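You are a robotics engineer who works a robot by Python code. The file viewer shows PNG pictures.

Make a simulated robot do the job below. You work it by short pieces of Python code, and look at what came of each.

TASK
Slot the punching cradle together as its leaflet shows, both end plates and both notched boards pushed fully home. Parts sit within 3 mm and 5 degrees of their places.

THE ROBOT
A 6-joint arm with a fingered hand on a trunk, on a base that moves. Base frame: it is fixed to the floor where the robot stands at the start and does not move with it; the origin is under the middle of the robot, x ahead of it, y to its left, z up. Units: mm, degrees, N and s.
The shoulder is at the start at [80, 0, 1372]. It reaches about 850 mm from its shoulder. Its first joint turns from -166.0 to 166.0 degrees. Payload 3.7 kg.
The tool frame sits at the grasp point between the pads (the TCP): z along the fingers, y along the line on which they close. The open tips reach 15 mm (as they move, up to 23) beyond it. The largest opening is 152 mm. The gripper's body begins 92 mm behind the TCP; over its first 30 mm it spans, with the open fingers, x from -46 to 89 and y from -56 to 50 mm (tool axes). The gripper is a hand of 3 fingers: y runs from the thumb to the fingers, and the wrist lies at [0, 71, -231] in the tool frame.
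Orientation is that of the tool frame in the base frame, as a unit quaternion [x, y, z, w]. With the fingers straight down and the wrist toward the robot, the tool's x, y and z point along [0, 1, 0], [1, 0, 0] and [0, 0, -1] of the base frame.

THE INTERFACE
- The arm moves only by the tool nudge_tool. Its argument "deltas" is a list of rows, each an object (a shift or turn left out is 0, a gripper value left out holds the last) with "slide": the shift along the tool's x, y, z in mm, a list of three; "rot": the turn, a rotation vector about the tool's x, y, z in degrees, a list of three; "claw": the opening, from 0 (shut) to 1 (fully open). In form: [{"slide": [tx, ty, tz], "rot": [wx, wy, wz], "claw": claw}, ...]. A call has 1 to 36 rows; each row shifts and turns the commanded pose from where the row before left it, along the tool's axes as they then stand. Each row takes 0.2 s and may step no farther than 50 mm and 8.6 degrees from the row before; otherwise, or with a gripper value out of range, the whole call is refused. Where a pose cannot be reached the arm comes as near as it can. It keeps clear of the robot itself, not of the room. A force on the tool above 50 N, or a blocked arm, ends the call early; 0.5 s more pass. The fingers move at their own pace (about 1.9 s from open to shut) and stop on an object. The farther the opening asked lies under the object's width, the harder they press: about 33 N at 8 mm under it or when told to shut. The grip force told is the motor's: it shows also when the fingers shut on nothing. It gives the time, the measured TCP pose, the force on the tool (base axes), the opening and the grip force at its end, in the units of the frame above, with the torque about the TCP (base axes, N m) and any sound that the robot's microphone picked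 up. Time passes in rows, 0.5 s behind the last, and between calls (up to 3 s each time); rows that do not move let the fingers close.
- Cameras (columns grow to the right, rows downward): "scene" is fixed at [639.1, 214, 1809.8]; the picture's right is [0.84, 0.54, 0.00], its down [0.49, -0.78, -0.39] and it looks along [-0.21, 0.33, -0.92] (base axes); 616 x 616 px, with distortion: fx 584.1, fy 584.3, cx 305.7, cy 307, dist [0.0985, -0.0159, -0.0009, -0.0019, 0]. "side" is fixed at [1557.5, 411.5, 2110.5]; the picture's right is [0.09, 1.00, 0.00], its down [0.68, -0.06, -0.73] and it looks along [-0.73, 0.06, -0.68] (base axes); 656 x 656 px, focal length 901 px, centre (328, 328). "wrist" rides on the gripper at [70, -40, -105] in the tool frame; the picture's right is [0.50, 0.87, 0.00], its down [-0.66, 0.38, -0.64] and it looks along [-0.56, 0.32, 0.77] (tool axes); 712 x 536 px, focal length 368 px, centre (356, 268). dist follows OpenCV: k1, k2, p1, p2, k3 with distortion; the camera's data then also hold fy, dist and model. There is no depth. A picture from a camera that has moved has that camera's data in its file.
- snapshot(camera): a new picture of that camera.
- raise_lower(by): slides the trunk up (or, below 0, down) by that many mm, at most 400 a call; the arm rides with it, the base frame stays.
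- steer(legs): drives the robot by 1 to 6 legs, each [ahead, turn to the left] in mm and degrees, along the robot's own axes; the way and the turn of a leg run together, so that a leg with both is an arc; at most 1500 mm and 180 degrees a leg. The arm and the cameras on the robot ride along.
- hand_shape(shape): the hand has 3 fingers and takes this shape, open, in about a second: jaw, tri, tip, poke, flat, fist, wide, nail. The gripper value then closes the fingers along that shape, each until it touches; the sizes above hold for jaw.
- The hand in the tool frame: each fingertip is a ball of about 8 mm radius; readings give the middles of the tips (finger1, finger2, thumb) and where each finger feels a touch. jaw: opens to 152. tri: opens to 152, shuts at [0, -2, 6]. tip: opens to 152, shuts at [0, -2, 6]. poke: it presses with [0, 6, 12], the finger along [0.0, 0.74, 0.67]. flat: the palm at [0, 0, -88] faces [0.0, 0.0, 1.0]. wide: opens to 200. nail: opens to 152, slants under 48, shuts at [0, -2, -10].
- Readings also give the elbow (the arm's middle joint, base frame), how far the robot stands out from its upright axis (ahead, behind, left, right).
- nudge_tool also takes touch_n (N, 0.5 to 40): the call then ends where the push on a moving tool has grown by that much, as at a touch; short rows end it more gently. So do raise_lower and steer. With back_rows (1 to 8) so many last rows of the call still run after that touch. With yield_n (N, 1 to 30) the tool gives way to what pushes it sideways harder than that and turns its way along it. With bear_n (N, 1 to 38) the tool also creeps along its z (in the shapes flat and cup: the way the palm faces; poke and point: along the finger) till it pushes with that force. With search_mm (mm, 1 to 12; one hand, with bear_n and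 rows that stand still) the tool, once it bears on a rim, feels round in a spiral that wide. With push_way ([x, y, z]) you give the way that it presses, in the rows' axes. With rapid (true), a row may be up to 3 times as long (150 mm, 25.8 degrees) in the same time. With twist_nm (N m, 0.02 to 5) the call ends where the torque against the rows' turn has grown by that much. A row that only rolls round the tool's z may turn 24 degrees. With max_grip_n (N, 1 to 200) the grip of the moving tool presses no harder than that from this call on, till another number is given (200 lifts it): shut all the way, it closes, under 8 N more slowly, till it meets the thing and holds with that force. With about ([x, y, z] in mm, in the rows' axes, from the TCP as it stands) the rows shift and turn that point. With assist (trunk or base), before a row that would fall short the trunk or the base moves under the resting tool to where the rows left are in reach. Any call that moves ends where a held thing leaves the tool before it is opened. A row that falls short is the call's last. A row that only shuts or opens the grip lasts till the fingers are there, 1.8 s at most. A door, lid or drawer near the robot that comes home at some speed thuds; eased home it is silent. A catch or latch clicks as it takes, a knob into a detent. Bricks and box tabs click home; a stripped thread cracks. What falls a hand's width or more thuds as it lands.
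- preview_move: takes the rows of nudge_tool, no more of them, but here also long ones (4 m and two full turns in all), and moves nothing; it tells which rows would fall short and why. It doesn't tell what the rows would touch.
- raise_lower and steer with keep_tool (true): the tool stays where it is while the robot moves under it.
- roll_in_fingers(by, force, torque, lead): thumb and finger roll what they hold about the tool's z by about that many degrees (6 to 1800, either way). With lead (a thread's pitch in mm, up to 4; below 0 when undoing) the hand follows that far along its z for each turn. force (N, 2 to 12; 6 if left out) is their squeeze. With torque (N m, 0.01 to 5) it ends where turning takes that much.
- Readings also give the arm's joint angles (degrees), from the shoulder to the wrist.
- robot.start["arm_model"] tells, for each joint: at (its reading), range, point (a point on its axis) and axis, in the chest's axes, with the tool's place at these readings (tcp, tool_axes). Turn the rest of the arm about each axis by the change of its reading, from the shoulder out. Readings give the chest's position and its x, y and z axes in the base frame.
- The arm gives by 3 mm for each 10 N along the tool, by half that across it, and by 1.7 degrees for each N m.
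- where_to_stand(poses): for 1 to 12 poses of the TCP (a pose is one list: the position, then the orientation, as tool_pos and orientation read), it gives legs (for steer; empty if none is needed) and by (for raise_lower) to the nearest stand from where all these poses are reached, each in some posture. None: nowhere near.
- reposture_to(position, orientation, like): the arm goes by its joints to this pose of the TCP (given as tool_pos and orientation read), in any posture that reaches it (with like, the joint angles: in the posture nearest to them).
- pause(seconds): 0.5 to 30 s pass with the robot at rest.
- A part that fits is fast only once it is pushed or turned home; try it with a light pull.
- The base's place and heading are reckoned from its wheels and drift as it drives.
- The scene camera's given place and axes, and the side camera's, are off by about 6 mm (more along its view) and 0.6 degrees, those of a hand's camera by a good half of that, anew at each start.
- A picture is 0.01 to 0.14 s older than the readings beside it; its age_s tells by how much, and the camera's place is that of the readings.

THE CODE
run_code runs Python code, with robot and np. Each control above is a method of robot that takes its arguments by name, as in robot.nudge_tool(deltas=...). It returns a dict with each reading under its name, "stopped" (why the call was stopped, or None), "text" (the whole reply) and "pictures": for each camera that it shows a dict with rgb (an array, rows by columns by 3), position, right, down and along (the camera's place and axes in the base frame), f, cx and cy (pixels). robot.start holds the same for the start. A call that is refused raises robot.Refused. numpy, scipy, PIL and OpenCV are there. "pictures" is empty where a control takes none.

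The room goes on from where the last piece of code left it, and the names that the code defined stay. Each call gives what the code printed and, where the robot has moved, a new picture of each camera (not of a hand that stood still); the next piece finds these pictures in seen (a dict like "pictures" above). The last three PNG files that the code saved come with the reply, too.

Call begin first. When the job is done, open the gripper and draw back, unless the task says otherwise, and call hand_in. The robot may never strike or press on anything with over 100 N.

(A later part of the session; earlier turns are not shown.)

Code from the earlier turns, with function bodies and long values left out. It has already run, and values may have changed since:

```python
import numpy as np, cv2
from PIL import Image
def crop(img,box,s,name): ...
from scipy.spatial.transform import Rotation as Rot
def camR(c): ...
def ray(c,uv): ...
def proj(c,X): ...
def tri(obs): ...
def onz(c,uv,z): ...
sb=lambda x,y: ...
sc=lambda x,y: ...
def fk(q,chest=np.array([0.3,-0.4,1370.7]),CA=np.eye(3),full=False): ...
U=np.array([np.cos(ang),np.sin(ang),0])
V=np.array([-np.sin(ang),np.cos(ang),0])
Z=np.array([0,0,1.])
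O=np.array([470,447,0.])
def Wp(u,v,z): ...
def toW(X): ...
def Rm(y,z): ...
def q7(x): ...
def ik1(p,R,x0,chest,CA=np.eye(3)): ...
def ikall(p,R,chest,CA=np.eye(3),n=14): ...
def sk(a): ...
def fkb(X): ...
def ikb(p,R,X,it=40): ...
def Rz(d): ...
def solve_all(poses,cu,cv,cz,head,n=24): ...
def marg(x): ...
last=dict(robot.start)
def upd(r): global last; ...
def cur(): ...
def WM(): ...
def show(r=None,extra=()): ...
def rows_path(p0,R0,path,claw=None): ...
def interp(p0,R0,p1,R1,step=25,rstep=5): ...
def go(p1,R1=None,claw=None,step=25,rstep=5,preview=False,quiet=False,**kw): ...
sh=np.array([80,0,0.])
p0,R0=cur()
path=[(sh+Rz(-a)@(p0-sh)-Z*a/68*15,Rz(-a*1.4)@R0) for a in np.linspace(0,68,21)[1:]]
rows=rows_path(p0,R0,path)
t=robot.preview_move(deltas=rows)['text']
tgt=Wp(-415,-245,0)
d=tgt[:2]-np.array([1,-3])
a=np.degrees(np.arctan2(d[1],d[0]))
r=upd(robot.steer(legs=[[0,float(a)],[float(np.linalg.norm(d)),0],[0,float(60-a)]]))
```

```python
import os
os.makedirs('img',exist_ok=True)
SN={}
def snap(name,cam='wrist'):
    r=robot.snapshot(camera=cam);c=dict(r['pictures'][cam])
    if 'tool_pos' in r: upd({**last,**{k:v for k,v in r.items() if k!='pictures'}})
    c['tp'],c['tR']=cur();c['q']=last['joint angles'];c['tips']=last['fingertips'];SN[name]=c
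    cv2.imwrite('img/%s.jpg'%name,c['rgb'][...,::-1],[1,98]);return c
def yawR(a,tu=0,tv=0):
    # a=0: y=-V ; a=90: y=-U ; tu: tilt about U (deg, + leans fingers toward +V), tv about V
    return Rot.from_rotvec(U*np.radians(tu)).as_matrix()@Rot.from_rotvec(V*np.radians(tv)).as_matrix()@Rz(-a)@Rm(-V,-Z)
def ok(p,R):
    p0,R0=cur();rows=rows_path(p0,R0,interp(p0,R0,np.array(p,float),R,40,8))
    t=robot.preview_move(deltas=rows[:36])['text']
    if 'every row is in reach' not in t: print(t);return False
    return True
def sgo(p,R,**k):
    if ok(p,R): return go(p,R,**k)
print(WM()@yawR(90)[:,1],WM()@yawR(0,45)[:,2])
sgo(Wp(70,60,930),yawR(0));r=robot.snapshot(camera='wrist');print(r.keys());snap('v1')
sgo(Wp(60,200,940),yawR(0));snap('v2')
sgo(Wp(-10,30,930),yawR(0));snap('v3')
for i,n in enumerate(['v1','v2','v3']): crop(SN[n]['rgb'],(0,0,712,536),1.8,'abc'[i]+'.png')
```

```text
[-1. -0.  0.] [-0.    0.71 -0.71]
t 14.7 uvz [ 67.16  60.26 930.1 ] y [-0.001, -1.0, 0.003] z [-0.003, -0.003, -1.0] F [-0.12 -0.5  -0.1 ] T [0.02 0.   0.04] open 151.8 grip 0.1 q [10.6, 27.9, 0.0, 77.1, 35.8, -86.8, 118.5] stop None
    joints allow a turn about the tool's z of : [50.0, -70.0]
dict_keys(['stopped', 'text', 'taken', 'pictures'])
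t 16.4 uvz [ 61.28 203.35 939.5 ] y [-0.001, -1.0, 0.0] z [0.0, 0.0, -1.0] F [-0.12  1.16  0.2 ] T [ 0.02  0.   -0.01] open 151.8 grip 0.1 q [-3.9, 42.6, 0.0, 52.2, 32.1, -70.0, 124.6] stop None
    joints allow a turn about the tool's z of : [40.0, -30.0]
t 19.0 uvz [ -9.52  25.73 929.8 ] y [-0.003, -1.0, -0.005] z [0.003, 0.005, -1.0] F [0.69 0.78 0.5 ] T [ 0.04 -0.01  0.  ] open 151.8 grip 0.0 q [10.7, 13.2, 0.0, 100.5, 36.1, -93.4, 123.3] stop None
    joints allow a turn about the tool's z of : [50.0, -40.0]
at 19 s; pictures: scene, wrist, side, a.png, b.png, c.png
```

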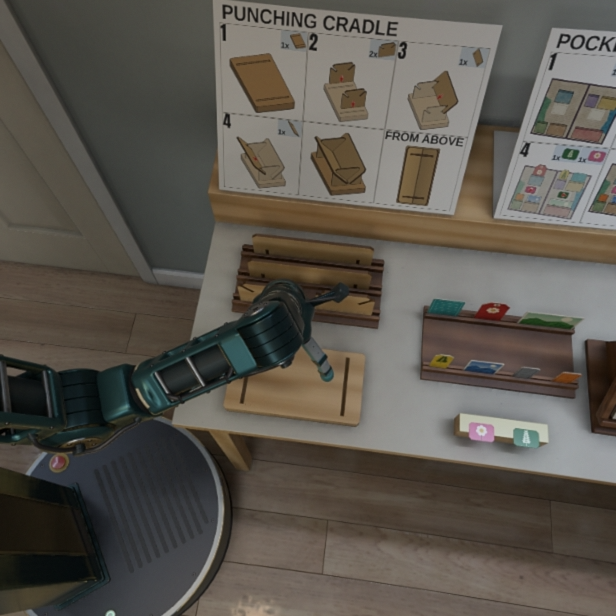

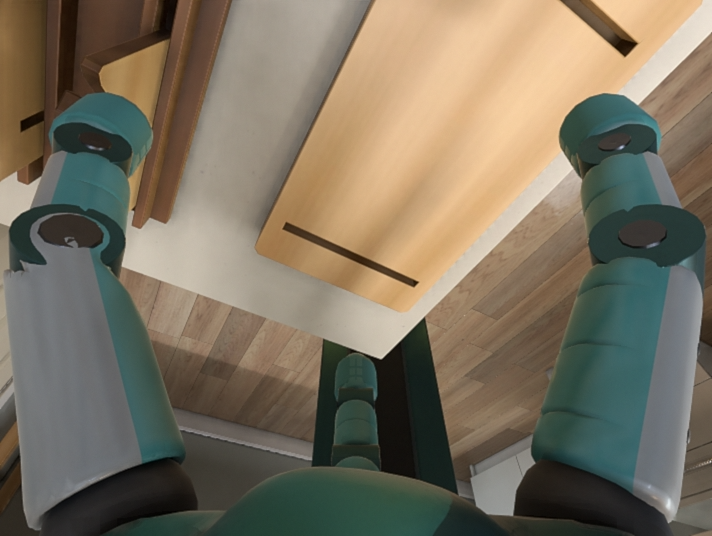

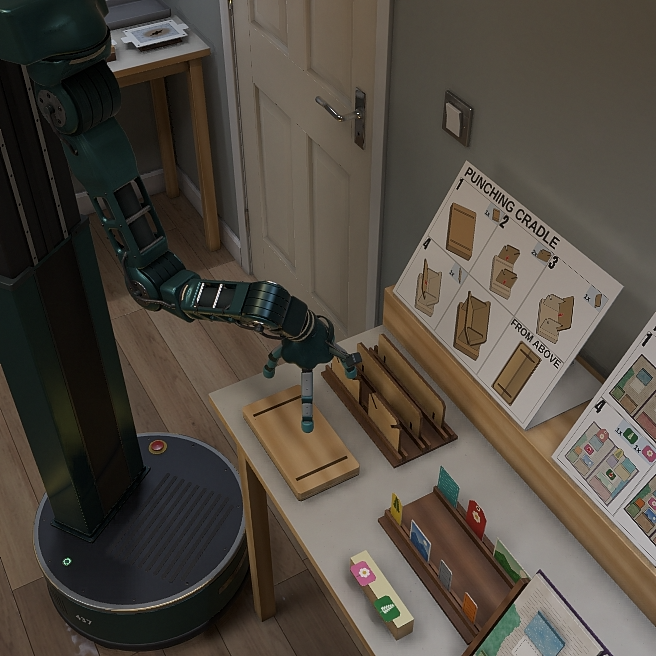

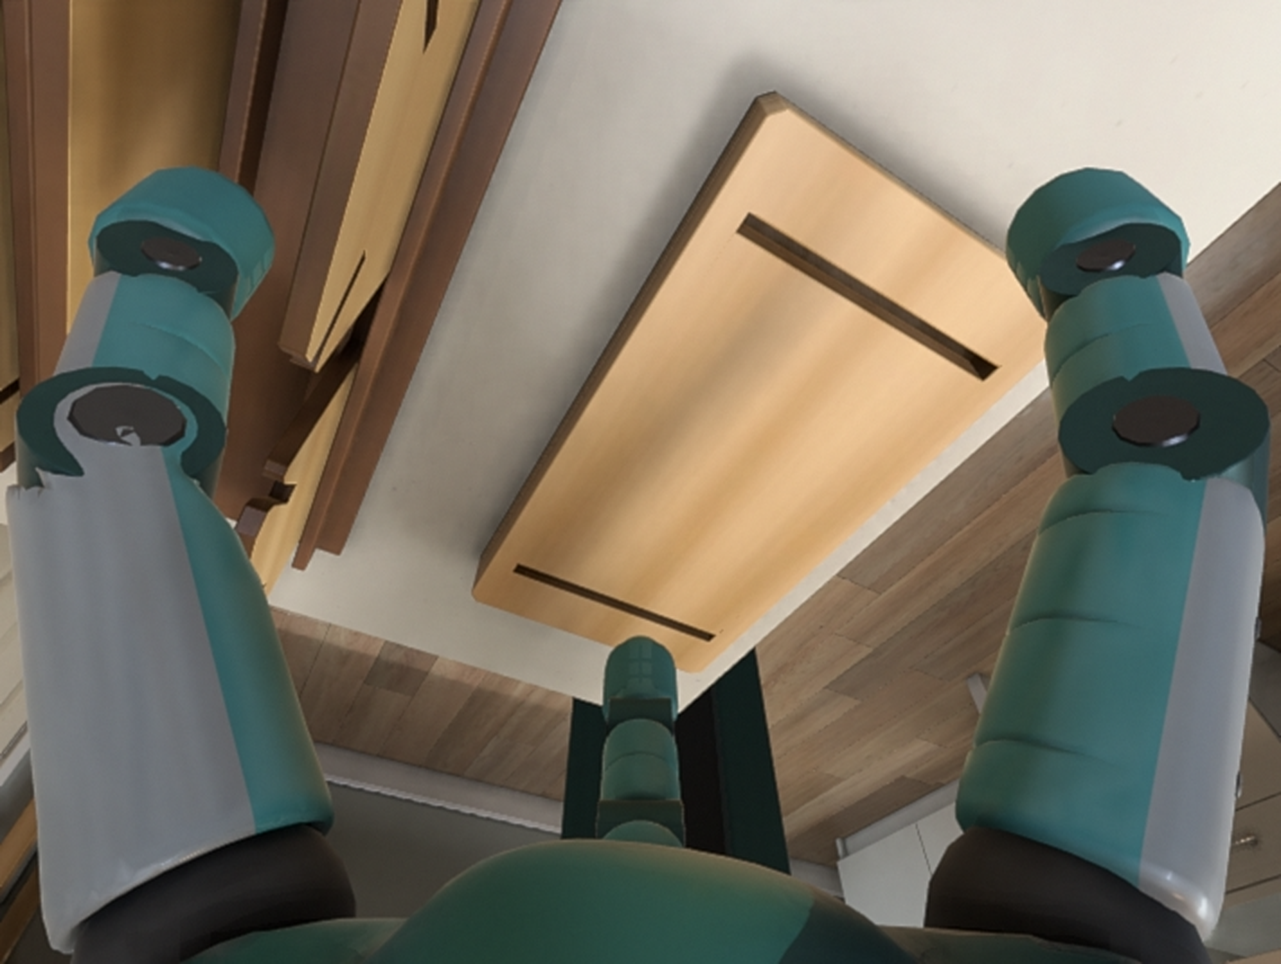

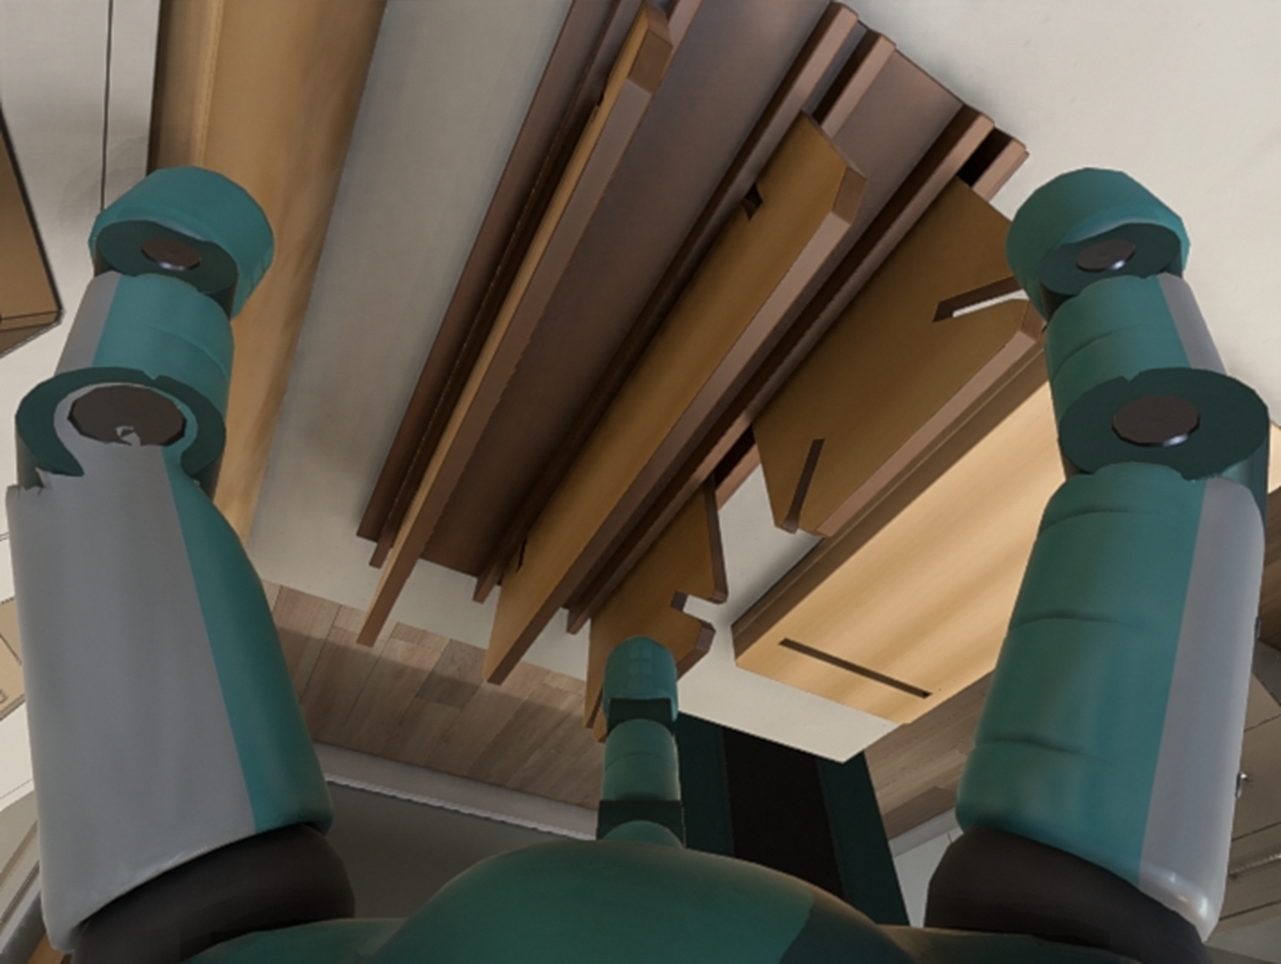

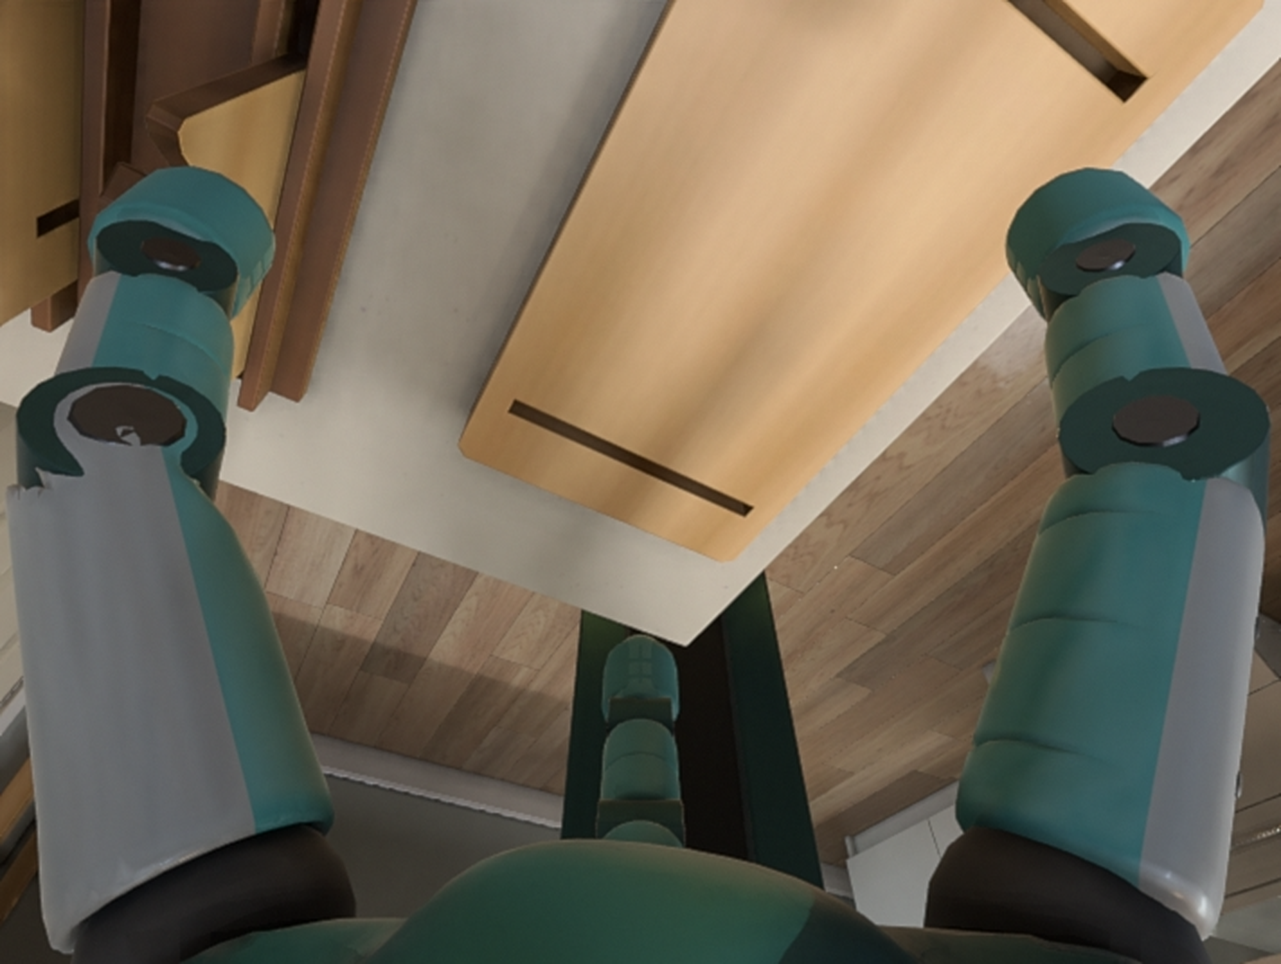

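```python
for n,c in SN.items():
    print(n,c['tR'].T@(c['position']-c['tp']),np.round(camR(c)@c['tR'],4).tolist(),c['age_s'])
r=upd(robot.pause(seconds=1));show()
c=snap('t');print(c['tR'].T@(c['position']-c['tp']),np.round(camR(c)@c['tR'],4).tolist(),c['position']-SN['v3']['position'])
r=upd(robot.pause(seconds=1));show()
r=upd(robot.nudge_tool(deltas=[{}]*3));show()
print(robot.snapshot(camera='wrist')['text'])
```

```text
v1 [  70.9   -40.74 -102.54] [[0.4993, 0.8664, 0.0011], [-0.6627, 0.3828, -0.6436], [-0.5579, 0.3206, 0.7654]] 0.038
v2 [  70.51  -39.87 -105.3 ] [[0.4992, 0.8665, 0.0018], [-0.6639, 0.3838, -0.642], [-0.5569, 0.3192, 0.7668]] 0.027
v3 [  70.97  -40.85 -106.05] [[0.5005, 0.8658, 0.0], [-0.6617, 0.3825, -0.645], [-0.5583, 0.3229, 0.7642]] 0.019
t 20.0 uvz [ -9.44  26.14 929.7 ] y [-0.003, -1.0, -0.005] z [0.003, 0.005, -1.0] F [-0.66 -0.24 -0.8 ] T [-0.    0.01  0.01] open 151.8 grip 0.1 q [10.7, 13.2, 0.0, 100.5, 36.1, -93.4, 123.3] stop None
    mean force : [-0.11, -0.16, 0.03]
[  70.97  -40.85 -106.05] [[0.5006, 0.8657, -0.0003], [-0.6616, 0.3823, -0.6451], [-0.5584, 0.3232, 0.7642]] [-0.1  0.4 -0.1]
t 21.0 uvz [ -9.35  26.1  929.7 ] y [-0.003, -1.0, -0.005] z [0.003, 0.005, -1.0] F [ 0.36 -0.17 -0.5 ] T [-0.01 -0.   -0.04] open 151.8 grip 0.0 q [10.7, 13.2, 0.0, 100.5, 36.1, -93.4, 123.3] stop None
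    mean force : [0.11, 0.23, -0.03]
t 21.7 uvz [ -9.35  26.1  929.7 ] y [-0.003, -1.0, -0.005] z [0.003, 0.005, -1.0] F [-0.27  0.13  0.8 ] T [-0.02 -0.04  0.02] open 151.8 grip 0.0 q [10.7, 13.2, 0.0, 100.5, 36.1, -93.4, 123.3] stop None
    mean force : [-0.3, -0.16, 0.06]
    joints allow a turn about the tool's z of : [50.0, -40.0]
taken
at 22 s; pictures: scene, wrist, side
```

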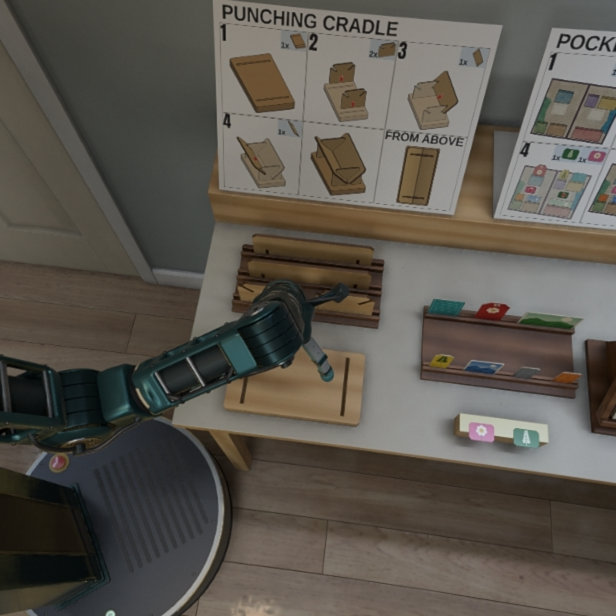

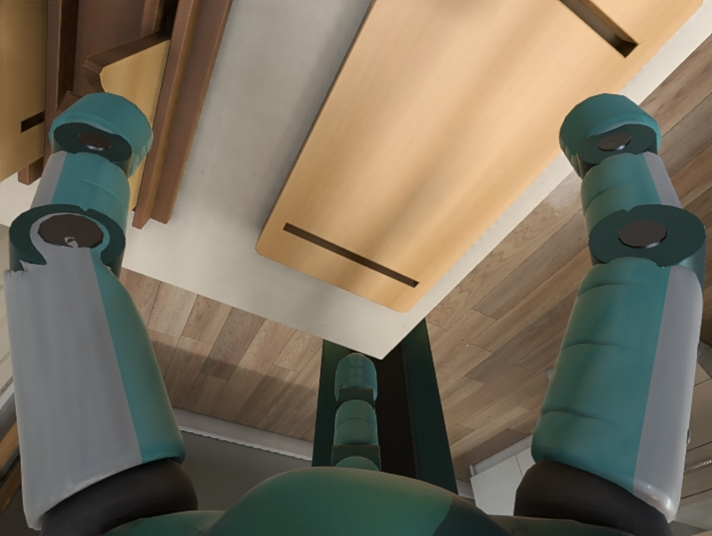

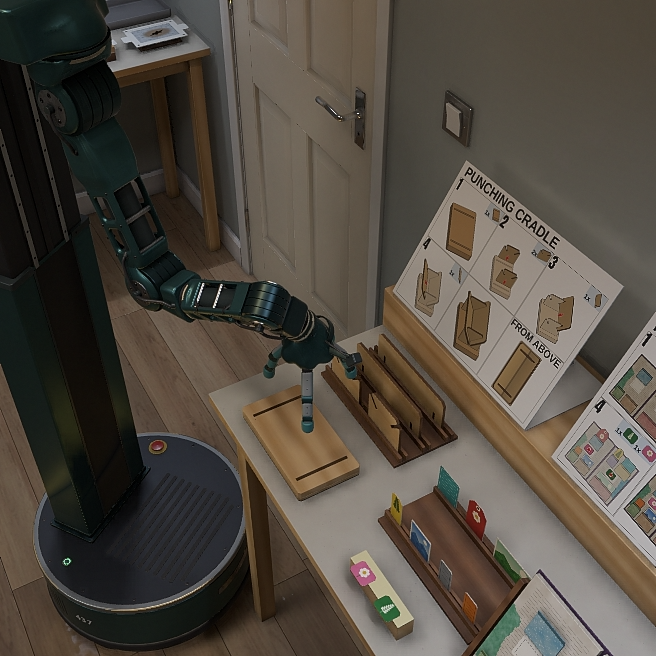

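```python
CAMP=np.array([70,-40,-105.])
al=-np.array([70,-40,-105.]);
CAMR=Rot.from_matrix(np.mean([camR(c)@c['tR'] for c in SN.values()],0)).as_matrix()
print(CAMR)
CP,CR=cur()
def campose(c):
    R=Rot.from_matrix(camR(c).T@CAMR).as_matrix();return c['position']-R@CAMP,R
def snap(name,cam='wrist'):
    r=robot.snapshot(camera=cam);c=dict(r['pictures'][cam])
    c['tp'],c['tR']=cur();c['q']=last['joint angles'];c['tips']=last['fingertips'];c['cp'],c['cR']=CP.copy(),CR.copy();c['chest']=last['chest position'];c['chax']=last['chest axes'];SN[name]=c
    return c
def rv(R): return np.degrees(Rot.from_matrix(R).as_rotvec())
def go(p1,R1=None,claw=None,step=25,rstep=5,quiet=False,check=True,hold=0,**kw):
    global CP,CR
    if R1 is None: R1=CR
    p1=np.array(p1,float)
    path=interp(CP,CR,p1,R1,step,rstep);path+=[path[-1]]*hold
    rows=rows_path(CP,CR,path,claw)
    for i in range(0,len(rows),36):
        if check:
            t=robot.preview_move(deltas=rows[i:i+36])['text']
            if 'every row is in reach' not in t: raise RuntimeError(t)
        r=upd(robot.nudge_tool(deltas=rows[i:i+36],**kw))
        if r['stopped'] or 'out of reach' in r['text']:
            CP,CR=cur();break
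        CP,CR=path[min(i+35,len(path)-1)]
    if not quiet: show()
    return r
def resid(c):
    p,R=campose(c)
    return np.r_[WM()@(c['tp']-c['cp']),WM()@rv(c['tR']@c['cR'].T)],np.r_[WM()@(p-c['cp']),WM()@rv(R@c['cR'].T)]
views=[(Wp(60,0,900),yawR(0)),(Wp(100,30,960),yawR(0)),(Wp(80,-30,930),yawR(45)),(Wp(20,-60,920),yawR(80)),(Wp(-30,-70,900),yawR(90)),(Wp(40,-60,980),yawR(90)),(Wp(-20,60,950),yawR(90)),(Wp(90,100,930),yawR(70)),(Wp(100,190,930),yawR(30)),(Wp(-30,190,930),yawR(0)),(Wp(-20,120,930),yawR(-20))]
for i,(p,R) in enumerate(views):
    try: go(p,R,quiet=True,hold=3)
    except RuntimeError as e: print(i,str(e)[:150]);continue
    c=snap('w%d'%i);print(i,*resid(c),last['joint angles'])
def sheet(names,fn,cols=3,s=.7):
    ims=[cv2.resize(SN[n]['rgb'],None,fx=s,fy=s,interpolation=cv2.INTER_AREA) for n in names]
    for im,n in zip(ims,names): cv2.putText(im,n,(5,20),0,.7,(255,0,0),2)
    while len(ims)%cols: ims.append(ims[0]*0)
    Image.fromarray(np.vstack([np.hstack(ims[i:i+cols]) for i in range(0,len(ims),cols)])).save(fn)
sheet([n for n in SN if n[0]=='w'],'a.png')
```

```text
[[ 0.5   0.87  0.  ]
 [-0.66  0.38 -0.64]
 [-0.56  0.32  0.77]]
0 [-0.14  1.55  0.7  -0.14 -0.09  0.54] [-1.6   1.57  0.3  -0.2   0.05  0.37] [17.6, 21.8, 0.0, 81.0, 37.7, -89.2, 111.2]
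1 [-0.55  1.3  -1.7  -0.14 -0.09  0.54] [ 0.14  0.85 -1.97 -0.15  0.02  0.4 ] [15.6, 32.1, 0.0, 76.2, 37.2, -92.4, 116.1]
2 [ 0.3   0.61 -0.7   0.04  0.25  0.3 ] [ 1.28 -0.1  -2.08  0.01  0.23  0.15] [17.8, 17.5, 0.0, 94.1, 18.2, -75.9, 153.5]
3 would fall short: row 4, 5, 6, 7 (row 4: joint 6 at its end (1 is at the shoulder); short by 4.0 mm and 2.0 degrees; another posture of the arm reache
4 would fall short: row 4, 5, 6, 7, 8, 9 (row 4: joint 6 at its end (1 is at the shoulder); short by 6.0 mm and 3.0 degrees; another posture of the arm 
5 would fall short: row 4, 5, 6, 7, 8, 9 (row 4: joint 6 at its end (1 is at the shoulder); short by 3.0 mm and 2.0 degrees; another posture of the arm 
6 would fall short: row 3, 4, 5, 6, 7, 8, 9 (row 3: joint 6 at its end (1 is at the shoulder); short by 7.0 mm and 2.0 degrees; another posture of the a
7 would fall short: row 3, 4, 5, 6 (row 3: joint 6 at its end (1 is at the shoulder); short by 6.0 mm and 1.0 degrees; another posture of the arm reache
8 [-0.02 -1.38 -1.9   0.05  0.1   0.19] [ 0.57 -1.21 -1.47  0.06  0.09  0.29] [-3.3, 43.1, 0.0, 48.5, 17.1, -55.0, 153.1]
9 [0.15 0.13 0.4  0.02 0.11 0.41] [ 0.26 -0.4  -0.41 -0.01  0.23  0.38] [-10.0, 26.6, 0.0, 79.4, 28.1, -77.2, 135.6]
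10 [ 1.09 -1.07 -1.3   0.    0.11  0.39] [ 1.18 -0.05 -2.38 -0.08  0.04  0.27] [-0.5, 23.6, 0.0, 84.2, 38.5, -94.3, 113.1]
at 33 s; pictures: scene, wrist, side, a.png
```

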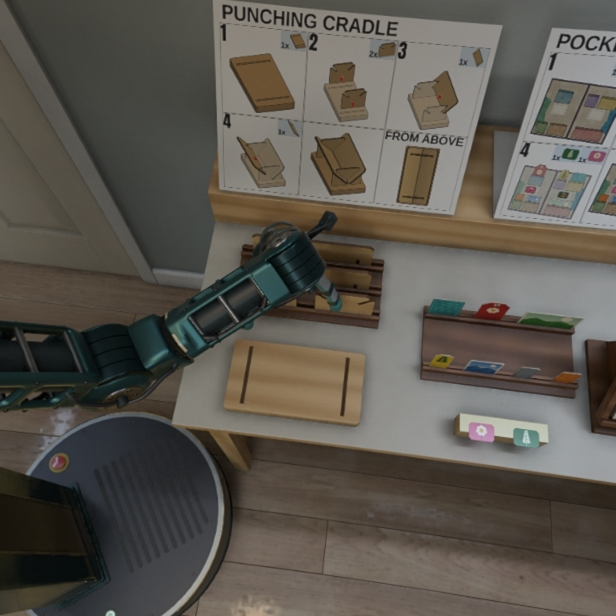

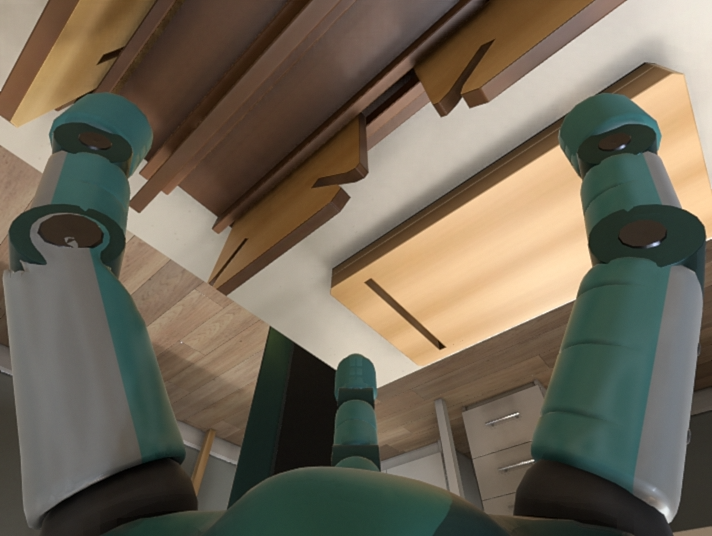

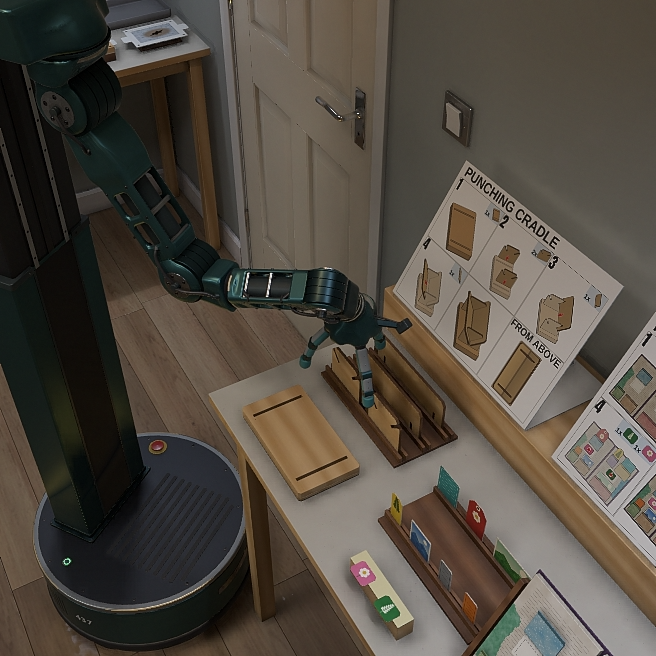

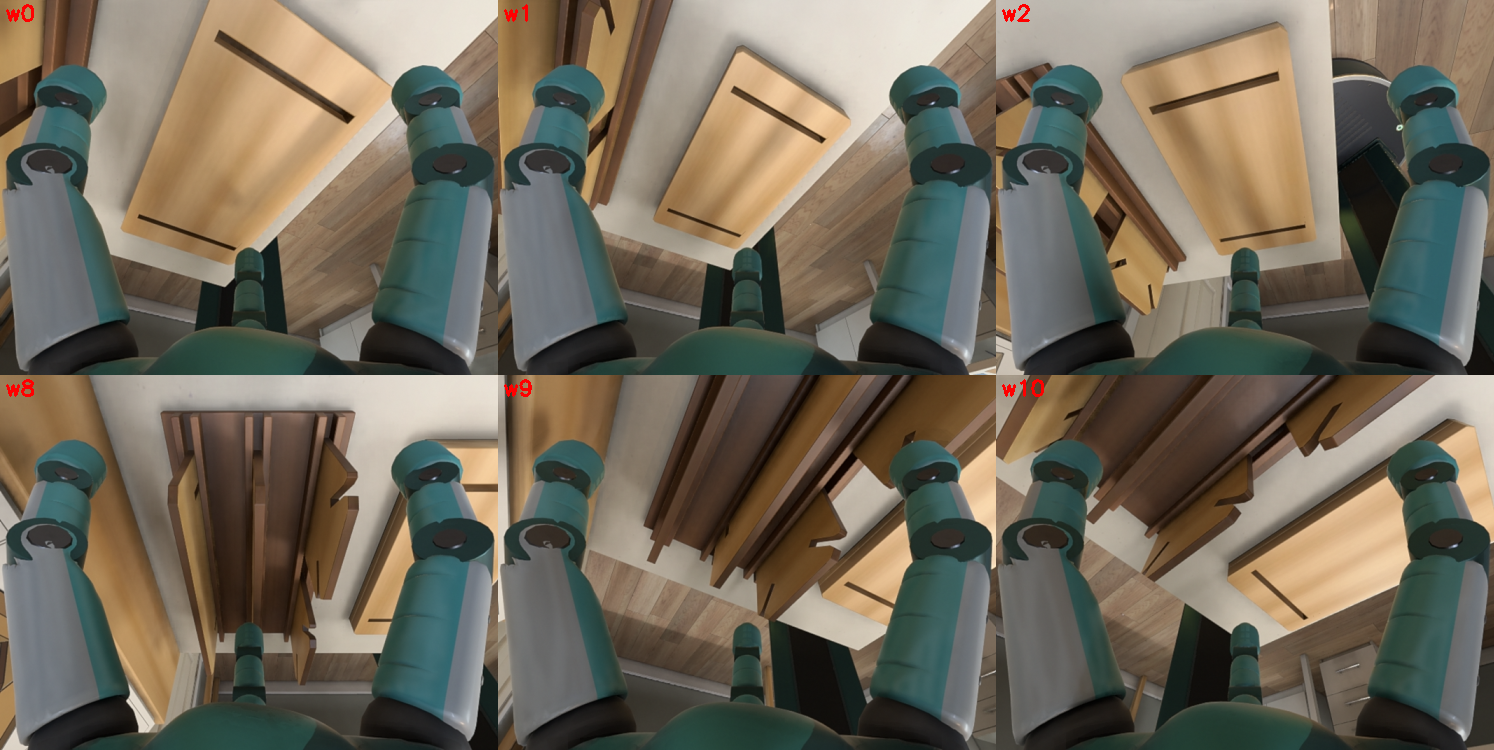

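```python
from scipy.ndimage import map_coordinates, gaussian_filter
# hand mask (open) from stillness over views
st=np.stack([SN[n]['rgb'].astype(float) for n in SN])
def handmask(rgb):
    f=cv2.GaussianBlur(rgb,(0,0),1.0).astype(int);m=((f[...,1]-f[...,0])>6).astype(np.uint8)
    return m
hm=(np.mean([handmask(SN[n]['rgb']) for n in SN],0)>.5).astype(np.uint8)
for poly in ([(0,270),(8,215),(30,205),(48,130),(95,90),(153,125),(128,180),(125,280),(160,380),(195,500),(195,536),(0,536)],[(712,536),(515,536),(535,420),(580,280),(580,180),(557,125),(610,90),(664,130),(680,205),(708,225)]): cv2.fillPoly(hm,[np.array(poly)],1)
OPENMASK=cv2.dilate(hm,np.ones((7,7),np.uint8))
def prep(c):
    if 'g' not in c: c['g']=np.stack([gaussian_filter(c['rgb'][...,k].astype(float),.6) for k in range(3)])
    return c['g']
def find_edges(c,A,B,rad=4,mask=None,sp=4,trim=2.5,thr=4,pol=0):
    # A,B pixel ends -> list of edge points (pixels)
    g=prep(c);H,Wd=g.shape[1:];L=np.linalg.norm(B-A)
    if L<2*trim+1 or L>3000: return np.zeros((0,2))
    t=(B-A)/L;n=np.array([-t[1],t[0]])
    s=np.linspace(trim,L-trim,max(2,int((L-2*trim)/sp)+1));Pp=A+s[:,None]*t
    okk=(Pp[:,0]>2)&(Pp[:,0]<Wd-3)&(Pp[:,1]>2)&(Pp[:,1]<H-3);Pp=Pp[okk]
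    if mask is not None and len(Pp): Pp=Pp[mask[np.round(Pp[:,1]).astype(int),np.round(Pp[:,0]).astype(int)]==0]
    if not len(Pp): return np.zeros((0,2))
    d=np.arange(-rad-.75,rad+.76,.25)
    pr=0
    for o in(-1,0,1):
        Q=Pp[:,None]+d[None,:,None]*n+o*t
        pr=pr+np.stack([map_coordinates(g[k],[Q[...,1],Q[...,0]],order=1,mode='nearest') for k in range(3)],-1)/3
    dg=pr[:,4:]-pr[:,:-4];dd=d[2:-2]
    m=np.linalg.norm(dg,axis=2)/np.sqrt(3)
    if pol: m=m*(np.sign(dg.sum(2))==pol)
    out=[]
    for i in range(len(Pp)):
        mi=m[i];pk=np.where((mi[1:-1]>=mi[:-2])&(mi[1:-1]>mi[2:])&(mi[1:-1]>thr))[0]+1
        if not len(pk): continue
        j=pk[np.argmax(np.sqrt(mi[pk])*np.exp(-.5*(dd[pk]/(rad*.8))**2))]
        den=mi[j-1]-2*mi[j]+mi[j+1];off=.5*(mi[j-1]-mi[j+1])/den if den<0 else 0
        out.append(Pp[i]+(dd[j]+.25*off)*n)
    return np.array(out).reshape(-1,2)
def draw(c,segs,fn=None,s=2,box=None,col=(255,0,0),im=None,pts=None):
    box=box or (0,0,c['rgb'].shape[1],c['rgb'].shape[0])
    if im is None: im=cv2.resize(c['rgb'][box[1]:box[3],box[0]:box[2]],None,fx=s,fy=s,interpolation=cv2.INTER_CUBIC).copy()
    T=lambda q:tuple(np.round(((np.clip(q,-3000,3000)-box[:2]+.5)*s-.5)*16).astype(int).tolist())
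    for a,b in segs:
        q=proj(c,[a,b]);cv2.line(im,T(q[0]),T(q[1]),col,1,cv2.LINE_AA,4)
    if pts is not None:
        for q in pts: cv2.circle(im,T(q),16,(0,255,255),-1,cv2.LINE_AA,4)
    if fn: Image.fromarray(im).save(fn)
    return im
px=lambda x,y,s=1.8:(x/s-.5,y/s-.5)
w7=lambda x,y,col,row:((x-498*col)/.7,(y-375*row)/.7)
print(toW(tri([(SN['v1'],px(749,213)),(SN['w0'],w7(219,31,0,0)),(SN['w1'],w7(735,87,1,0)),(SN['w2'],w7(1149,107,2,0))])[0]))
for n,q in [('Rnear+',[('v1',999,368),('v3',1147,78)]),('Rnear-',[('v1',984,380),('v3',1124,102)]),('Lfar+',[('v1',518,564),('v3',514,400),('v2',784,638)]),('Lfar-',[('v1',513,572),('v3',508,412),('v2',778,644)]),('Lnear+',[('v1',716,635),('v3',753,508),('v2',931,694)]),('Lnear-',[('v1',709,641),('v3',745,517),('v2',926,699)])]:
    X,e=tri([(SN[k],px(x,y)) for k,x,y in q]);print(n,toW(X),e)
```

```text
[ 98.42  42.69 838.04]
Rnear+ [ 99.76 -59.21 839.55] [0.8, 0.8]
Rnear- [ 93.66 -59.96 837.92] [0.9, 0.9]
Lfar+ [-73.4   41.61 835.36] [0.3, 0.3, 0.1]
Lfar- [-78.77  41.56 835.79] [0.3, 0.4, 0.2]
Lnear+ [-74.32 -63.62 833.53] [0.7, 0.5, 0.3]
Lnear- [-78.18 -62.25 835.37] [1.0, 0.8, 0.5]
at 33 s; pictures: none, as the robot has not moved
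```

```python
def Wv(P_): 
    P_=np.array(P_,float);return O+P_@WM()
def mkcam(c,he,dp=np.zeros(6),src='avg'):
    p,R=campose(c)
    if src=='avg':
        p=(p+c['tp'])/2;R=Rot.from_matrix((R+c['tR'])/2).as_matrix()
    elif src=='cmd': p,R=c['cp'],c['cR']
    elif src=='tool': p,R=c['tp'],c['tR']
    p=p+dp[:3]@WM();R=Rot.from_rotvec(np.radians(dp[3:])@WM()).as_matrix()@R
    CRt=CAMR@Rot.from_rotvec(np.radians(he[3:6])).as_matrix().T
    M=CRt@R.T
    return dict(position=p+R@(CAMP+he[:3]),right=M[0],down=M[1],along=M[2],f=368.+(he[6] if len(he)>6 else 0),cx=356.-.5,cy=268.-.5,rgb=c['rgb'],g=prep(c),P=p,R=R)
def base_segs(b):
    u,v,z,yaw,D,ws,Ls,L,Wd=b[:9];R=Rz(yaw);S=[]
    for s_ in(-1,1):
        c=s_*D/2
        S+=[((c-ws/2,-Ls/2),(c-ws/2,Ls/2)),((c+ws/2,-Ls/2),(c+ws/2,Ls/2)),((c-ws/2,-Ls/2),(c+ws/2,-Ls/2)),((c-ws/2,Ls/2),(c+ws/2,Ls/2))]
        S+=[((s_*L/2,-Wd/2+6),(s_*L/2,Wd/2-6)),((-L/2+6,s_*Wd/2),(L/2-6,s_*Wd/2))]
    S=np.array(S);S=np.concatenate([S,np.zeros(S.shape[:2]+(1,))],2)
    return Wv(S@R.T+[u,v,z])
def linres(c,S,E):
    # E: list of (seg index, pts)
    q=proj(c,S.reshape(-1,3)).reshape(-1,2,2);out=[]
    for i,pp in E:
        t=q[i,1]-q[i,0];t/=np.linalg.norm(t);out.append((pp-q[i,0])@np.array([-t[1],t[0]]))
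    return np.concatenate(out) if out else np.zeros(0)
def getE(c,S,rad,mask,**k):
    E=[]
    for i,(a,b) in enumerate(S):
        if min((a-c['position'])@c['along'],(b-c['position'])@c['along'])<20: continue
        q=proj(c,[a,b]);pp=find_edges(c,q[0],q[1],rad,mask,**k)
        if len(pp): E.append((i,pp))
    return E
b0=np.array([10,-10,836.5,0,173,6,104,226,126.])
names=['v1','v3','w0','w1','w2','w10','v2']
he=np.zeros(6)
ims=[draw(mkcam(SN[n],he),base_segs(b0),s=1) for n in names[:6]]
Image.fromarray(np.vstack([np.hstack(ims[:2]),np.hstack(ims[2:4]),np.hstack(ims[4:6])])).save('a.png')
```

```text
at 33 s; pictures: a.png
```

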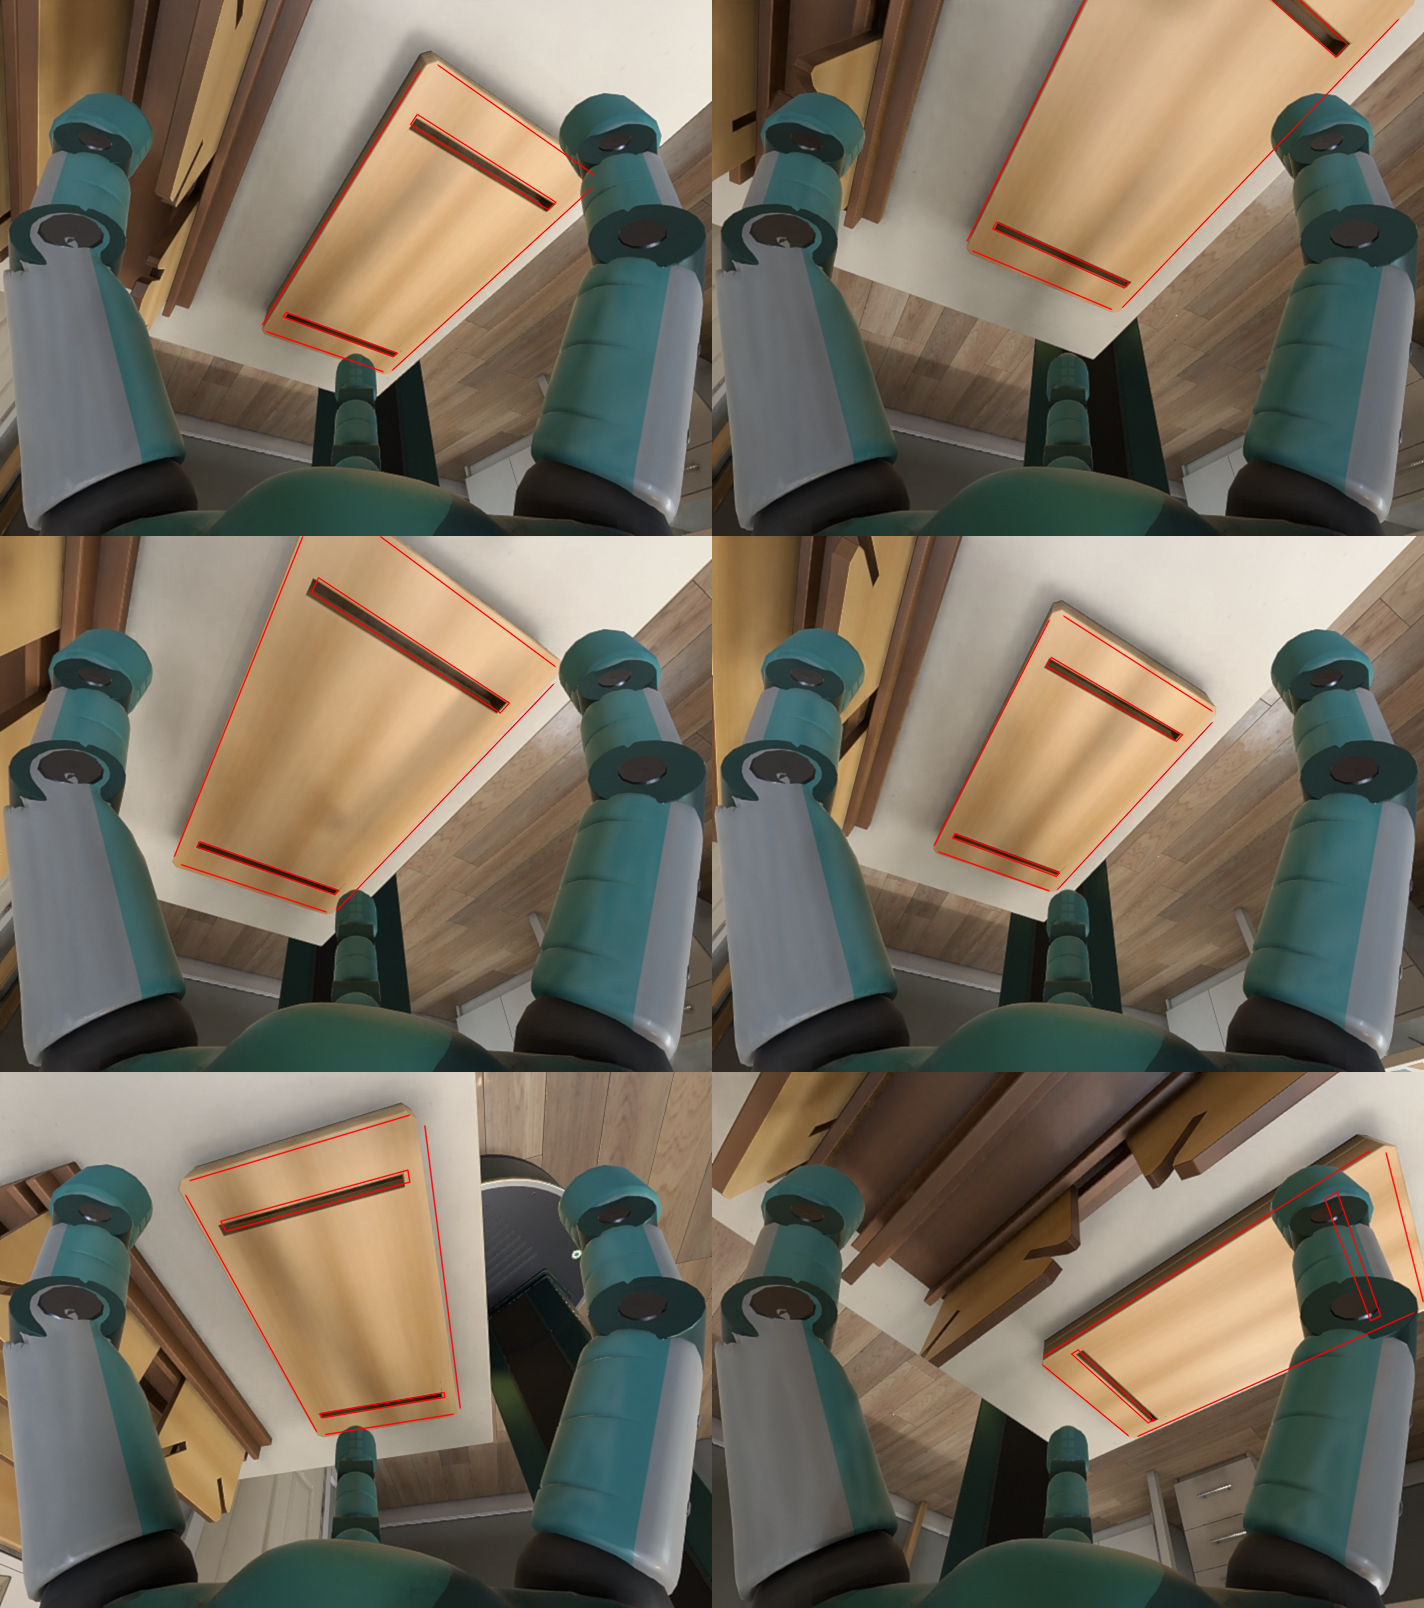

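```python
views=[(Wp(60,40,960),yawR(0)),(Wp(70,20,950),yawR(0,25)),(Wp(100,30,930),yawR(0,45)),(Wp(0,30,930),yawR(0,45)),(Wp(130,110,970),yawR(-10,40)),(Wp(60,-30,920),yawR(0,35)),(Wp(50,40,990),yawR(0,0)),(Wp(40,80,1000),yawR(0,-25)),(Wp(30,170,1000),yawR(0,-35)),(Wp(20,20,950),yawR(0,-30)),(Wp(0,0,950),yawR(0,0,20)),(Wp(60,20,950),yawR(0,0,-15))]
for i,(p,R) in enumerate(views):
    try: go(p,R,quiet=True,hold=3)
    except RuntimeError as e: print(i,str(e)[:150]);continue
    c=snap('x%d'%i);print(i,*resid(c),last['joint angles'],last['stopped'])
sheet([n for n in SN if n[0]=='x'],'a.png')
```

```text
0 [ 0.71 -0.67  0.2  -0.16 -0.2   0.18] [ 0.87 -1.03  0.05 -0.12 -0.27  0.17] [12.9, 26.0, 0.0, 87.3, 36.6, -94.6, 121.2] None
1 [-0.57 -0.07 -0.6  -0.02  0.07  0.33] [-0.04  0.2  -1.73 -0.07 -0.04  0.27] [27.5, 20.9, 0.0, 81.8, 64.0, -88.9, 104.6] None
2 [ 0.18  0.52  0.   -0.29 -0.03  0.59] [-0.49  0.12 -0.71 -0.33 -0.1   0.46] [33.3, 28.9, 0.0, 49.7, 85.1, -87.7, 78.8] None
3 [ 1.27  0.64 -1.6  -0.04  0.11  0.41] [ 2.63  0.57 -1.83 -0.14  0.01  0.29] [32.7, 8.4, 0.0, 81.3, 84.9, -87.9, 89.9] None
4 [-0.06  0.43 -0.5  -0.    0.09  0.21] [ 0.16  0.71 -1.96  0.02 -0.    0.07] [23.0, 38.9, 0.0, 44.0, 80.3, -83.4, 77.5] None
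5 [ 0.83 -0.68 -0.8   0.09  0.17  0.13] [ 1.18 -0.77 -2.52  0.1   0.07  0.04] [38.5, 18.7, 0.0, 71.8, 75.1, -93.6, 89.8] None
6 [-0.25 -0.75 -1.4  -0.    0.   -0.18] [ 0.75 -1.13 -1.65 -0.04  0.02 -0.  ] [12.3, 26.2, 0.0, 93.5, 37.0, -99.4, 125.9] None
7 [-0.75 -0.32 -0.3   0.03 -0.01  0.08] [-0.12 -0.33 -2.17  0.   -0.01  0.19] [-3.8, 38.2, 0.0, 75.5, 12.1, -103.9, 132.7] None
8 [-1.4  -0.06 -1.5   0.13 -0.19  0.25] [ 0.12  1.24 -2.1   0.02 -0.25  0.12] [-14.8, 62.5, 0.0, 22.8, 3.3, -81.4, 139.3] None
9 [ 1.11 -0.28 -0.9  -0.09 -0.11  0.4 ] [ 1.81  2.05 -1.4  -0.11 -0.2   0.46] [-1.6, 28.8, 0.0, 81.1, 8.1, -103.7, 128.6] None
10 [ 0.84 -1.27 -1.7   0.13 -0.33  0.06] [ 0.43 -0.04 -1.37 -0.04 -0.27 -0.05] [18.7, 25.9, 0.0, 81.9, 46.1, -106.5, 127.9] None
11 [ 1.37  1.59  0.3  -0.4  -0.09 -0.01] [ 0.61  1.85 -0.4  -0.26 -0.06  0.  ] [11.8, 15.2, 0.0, 100.5, 30.6, -86.0, 113.9] None
at 57 s; pictures: scene, wrist, side, a.png
```

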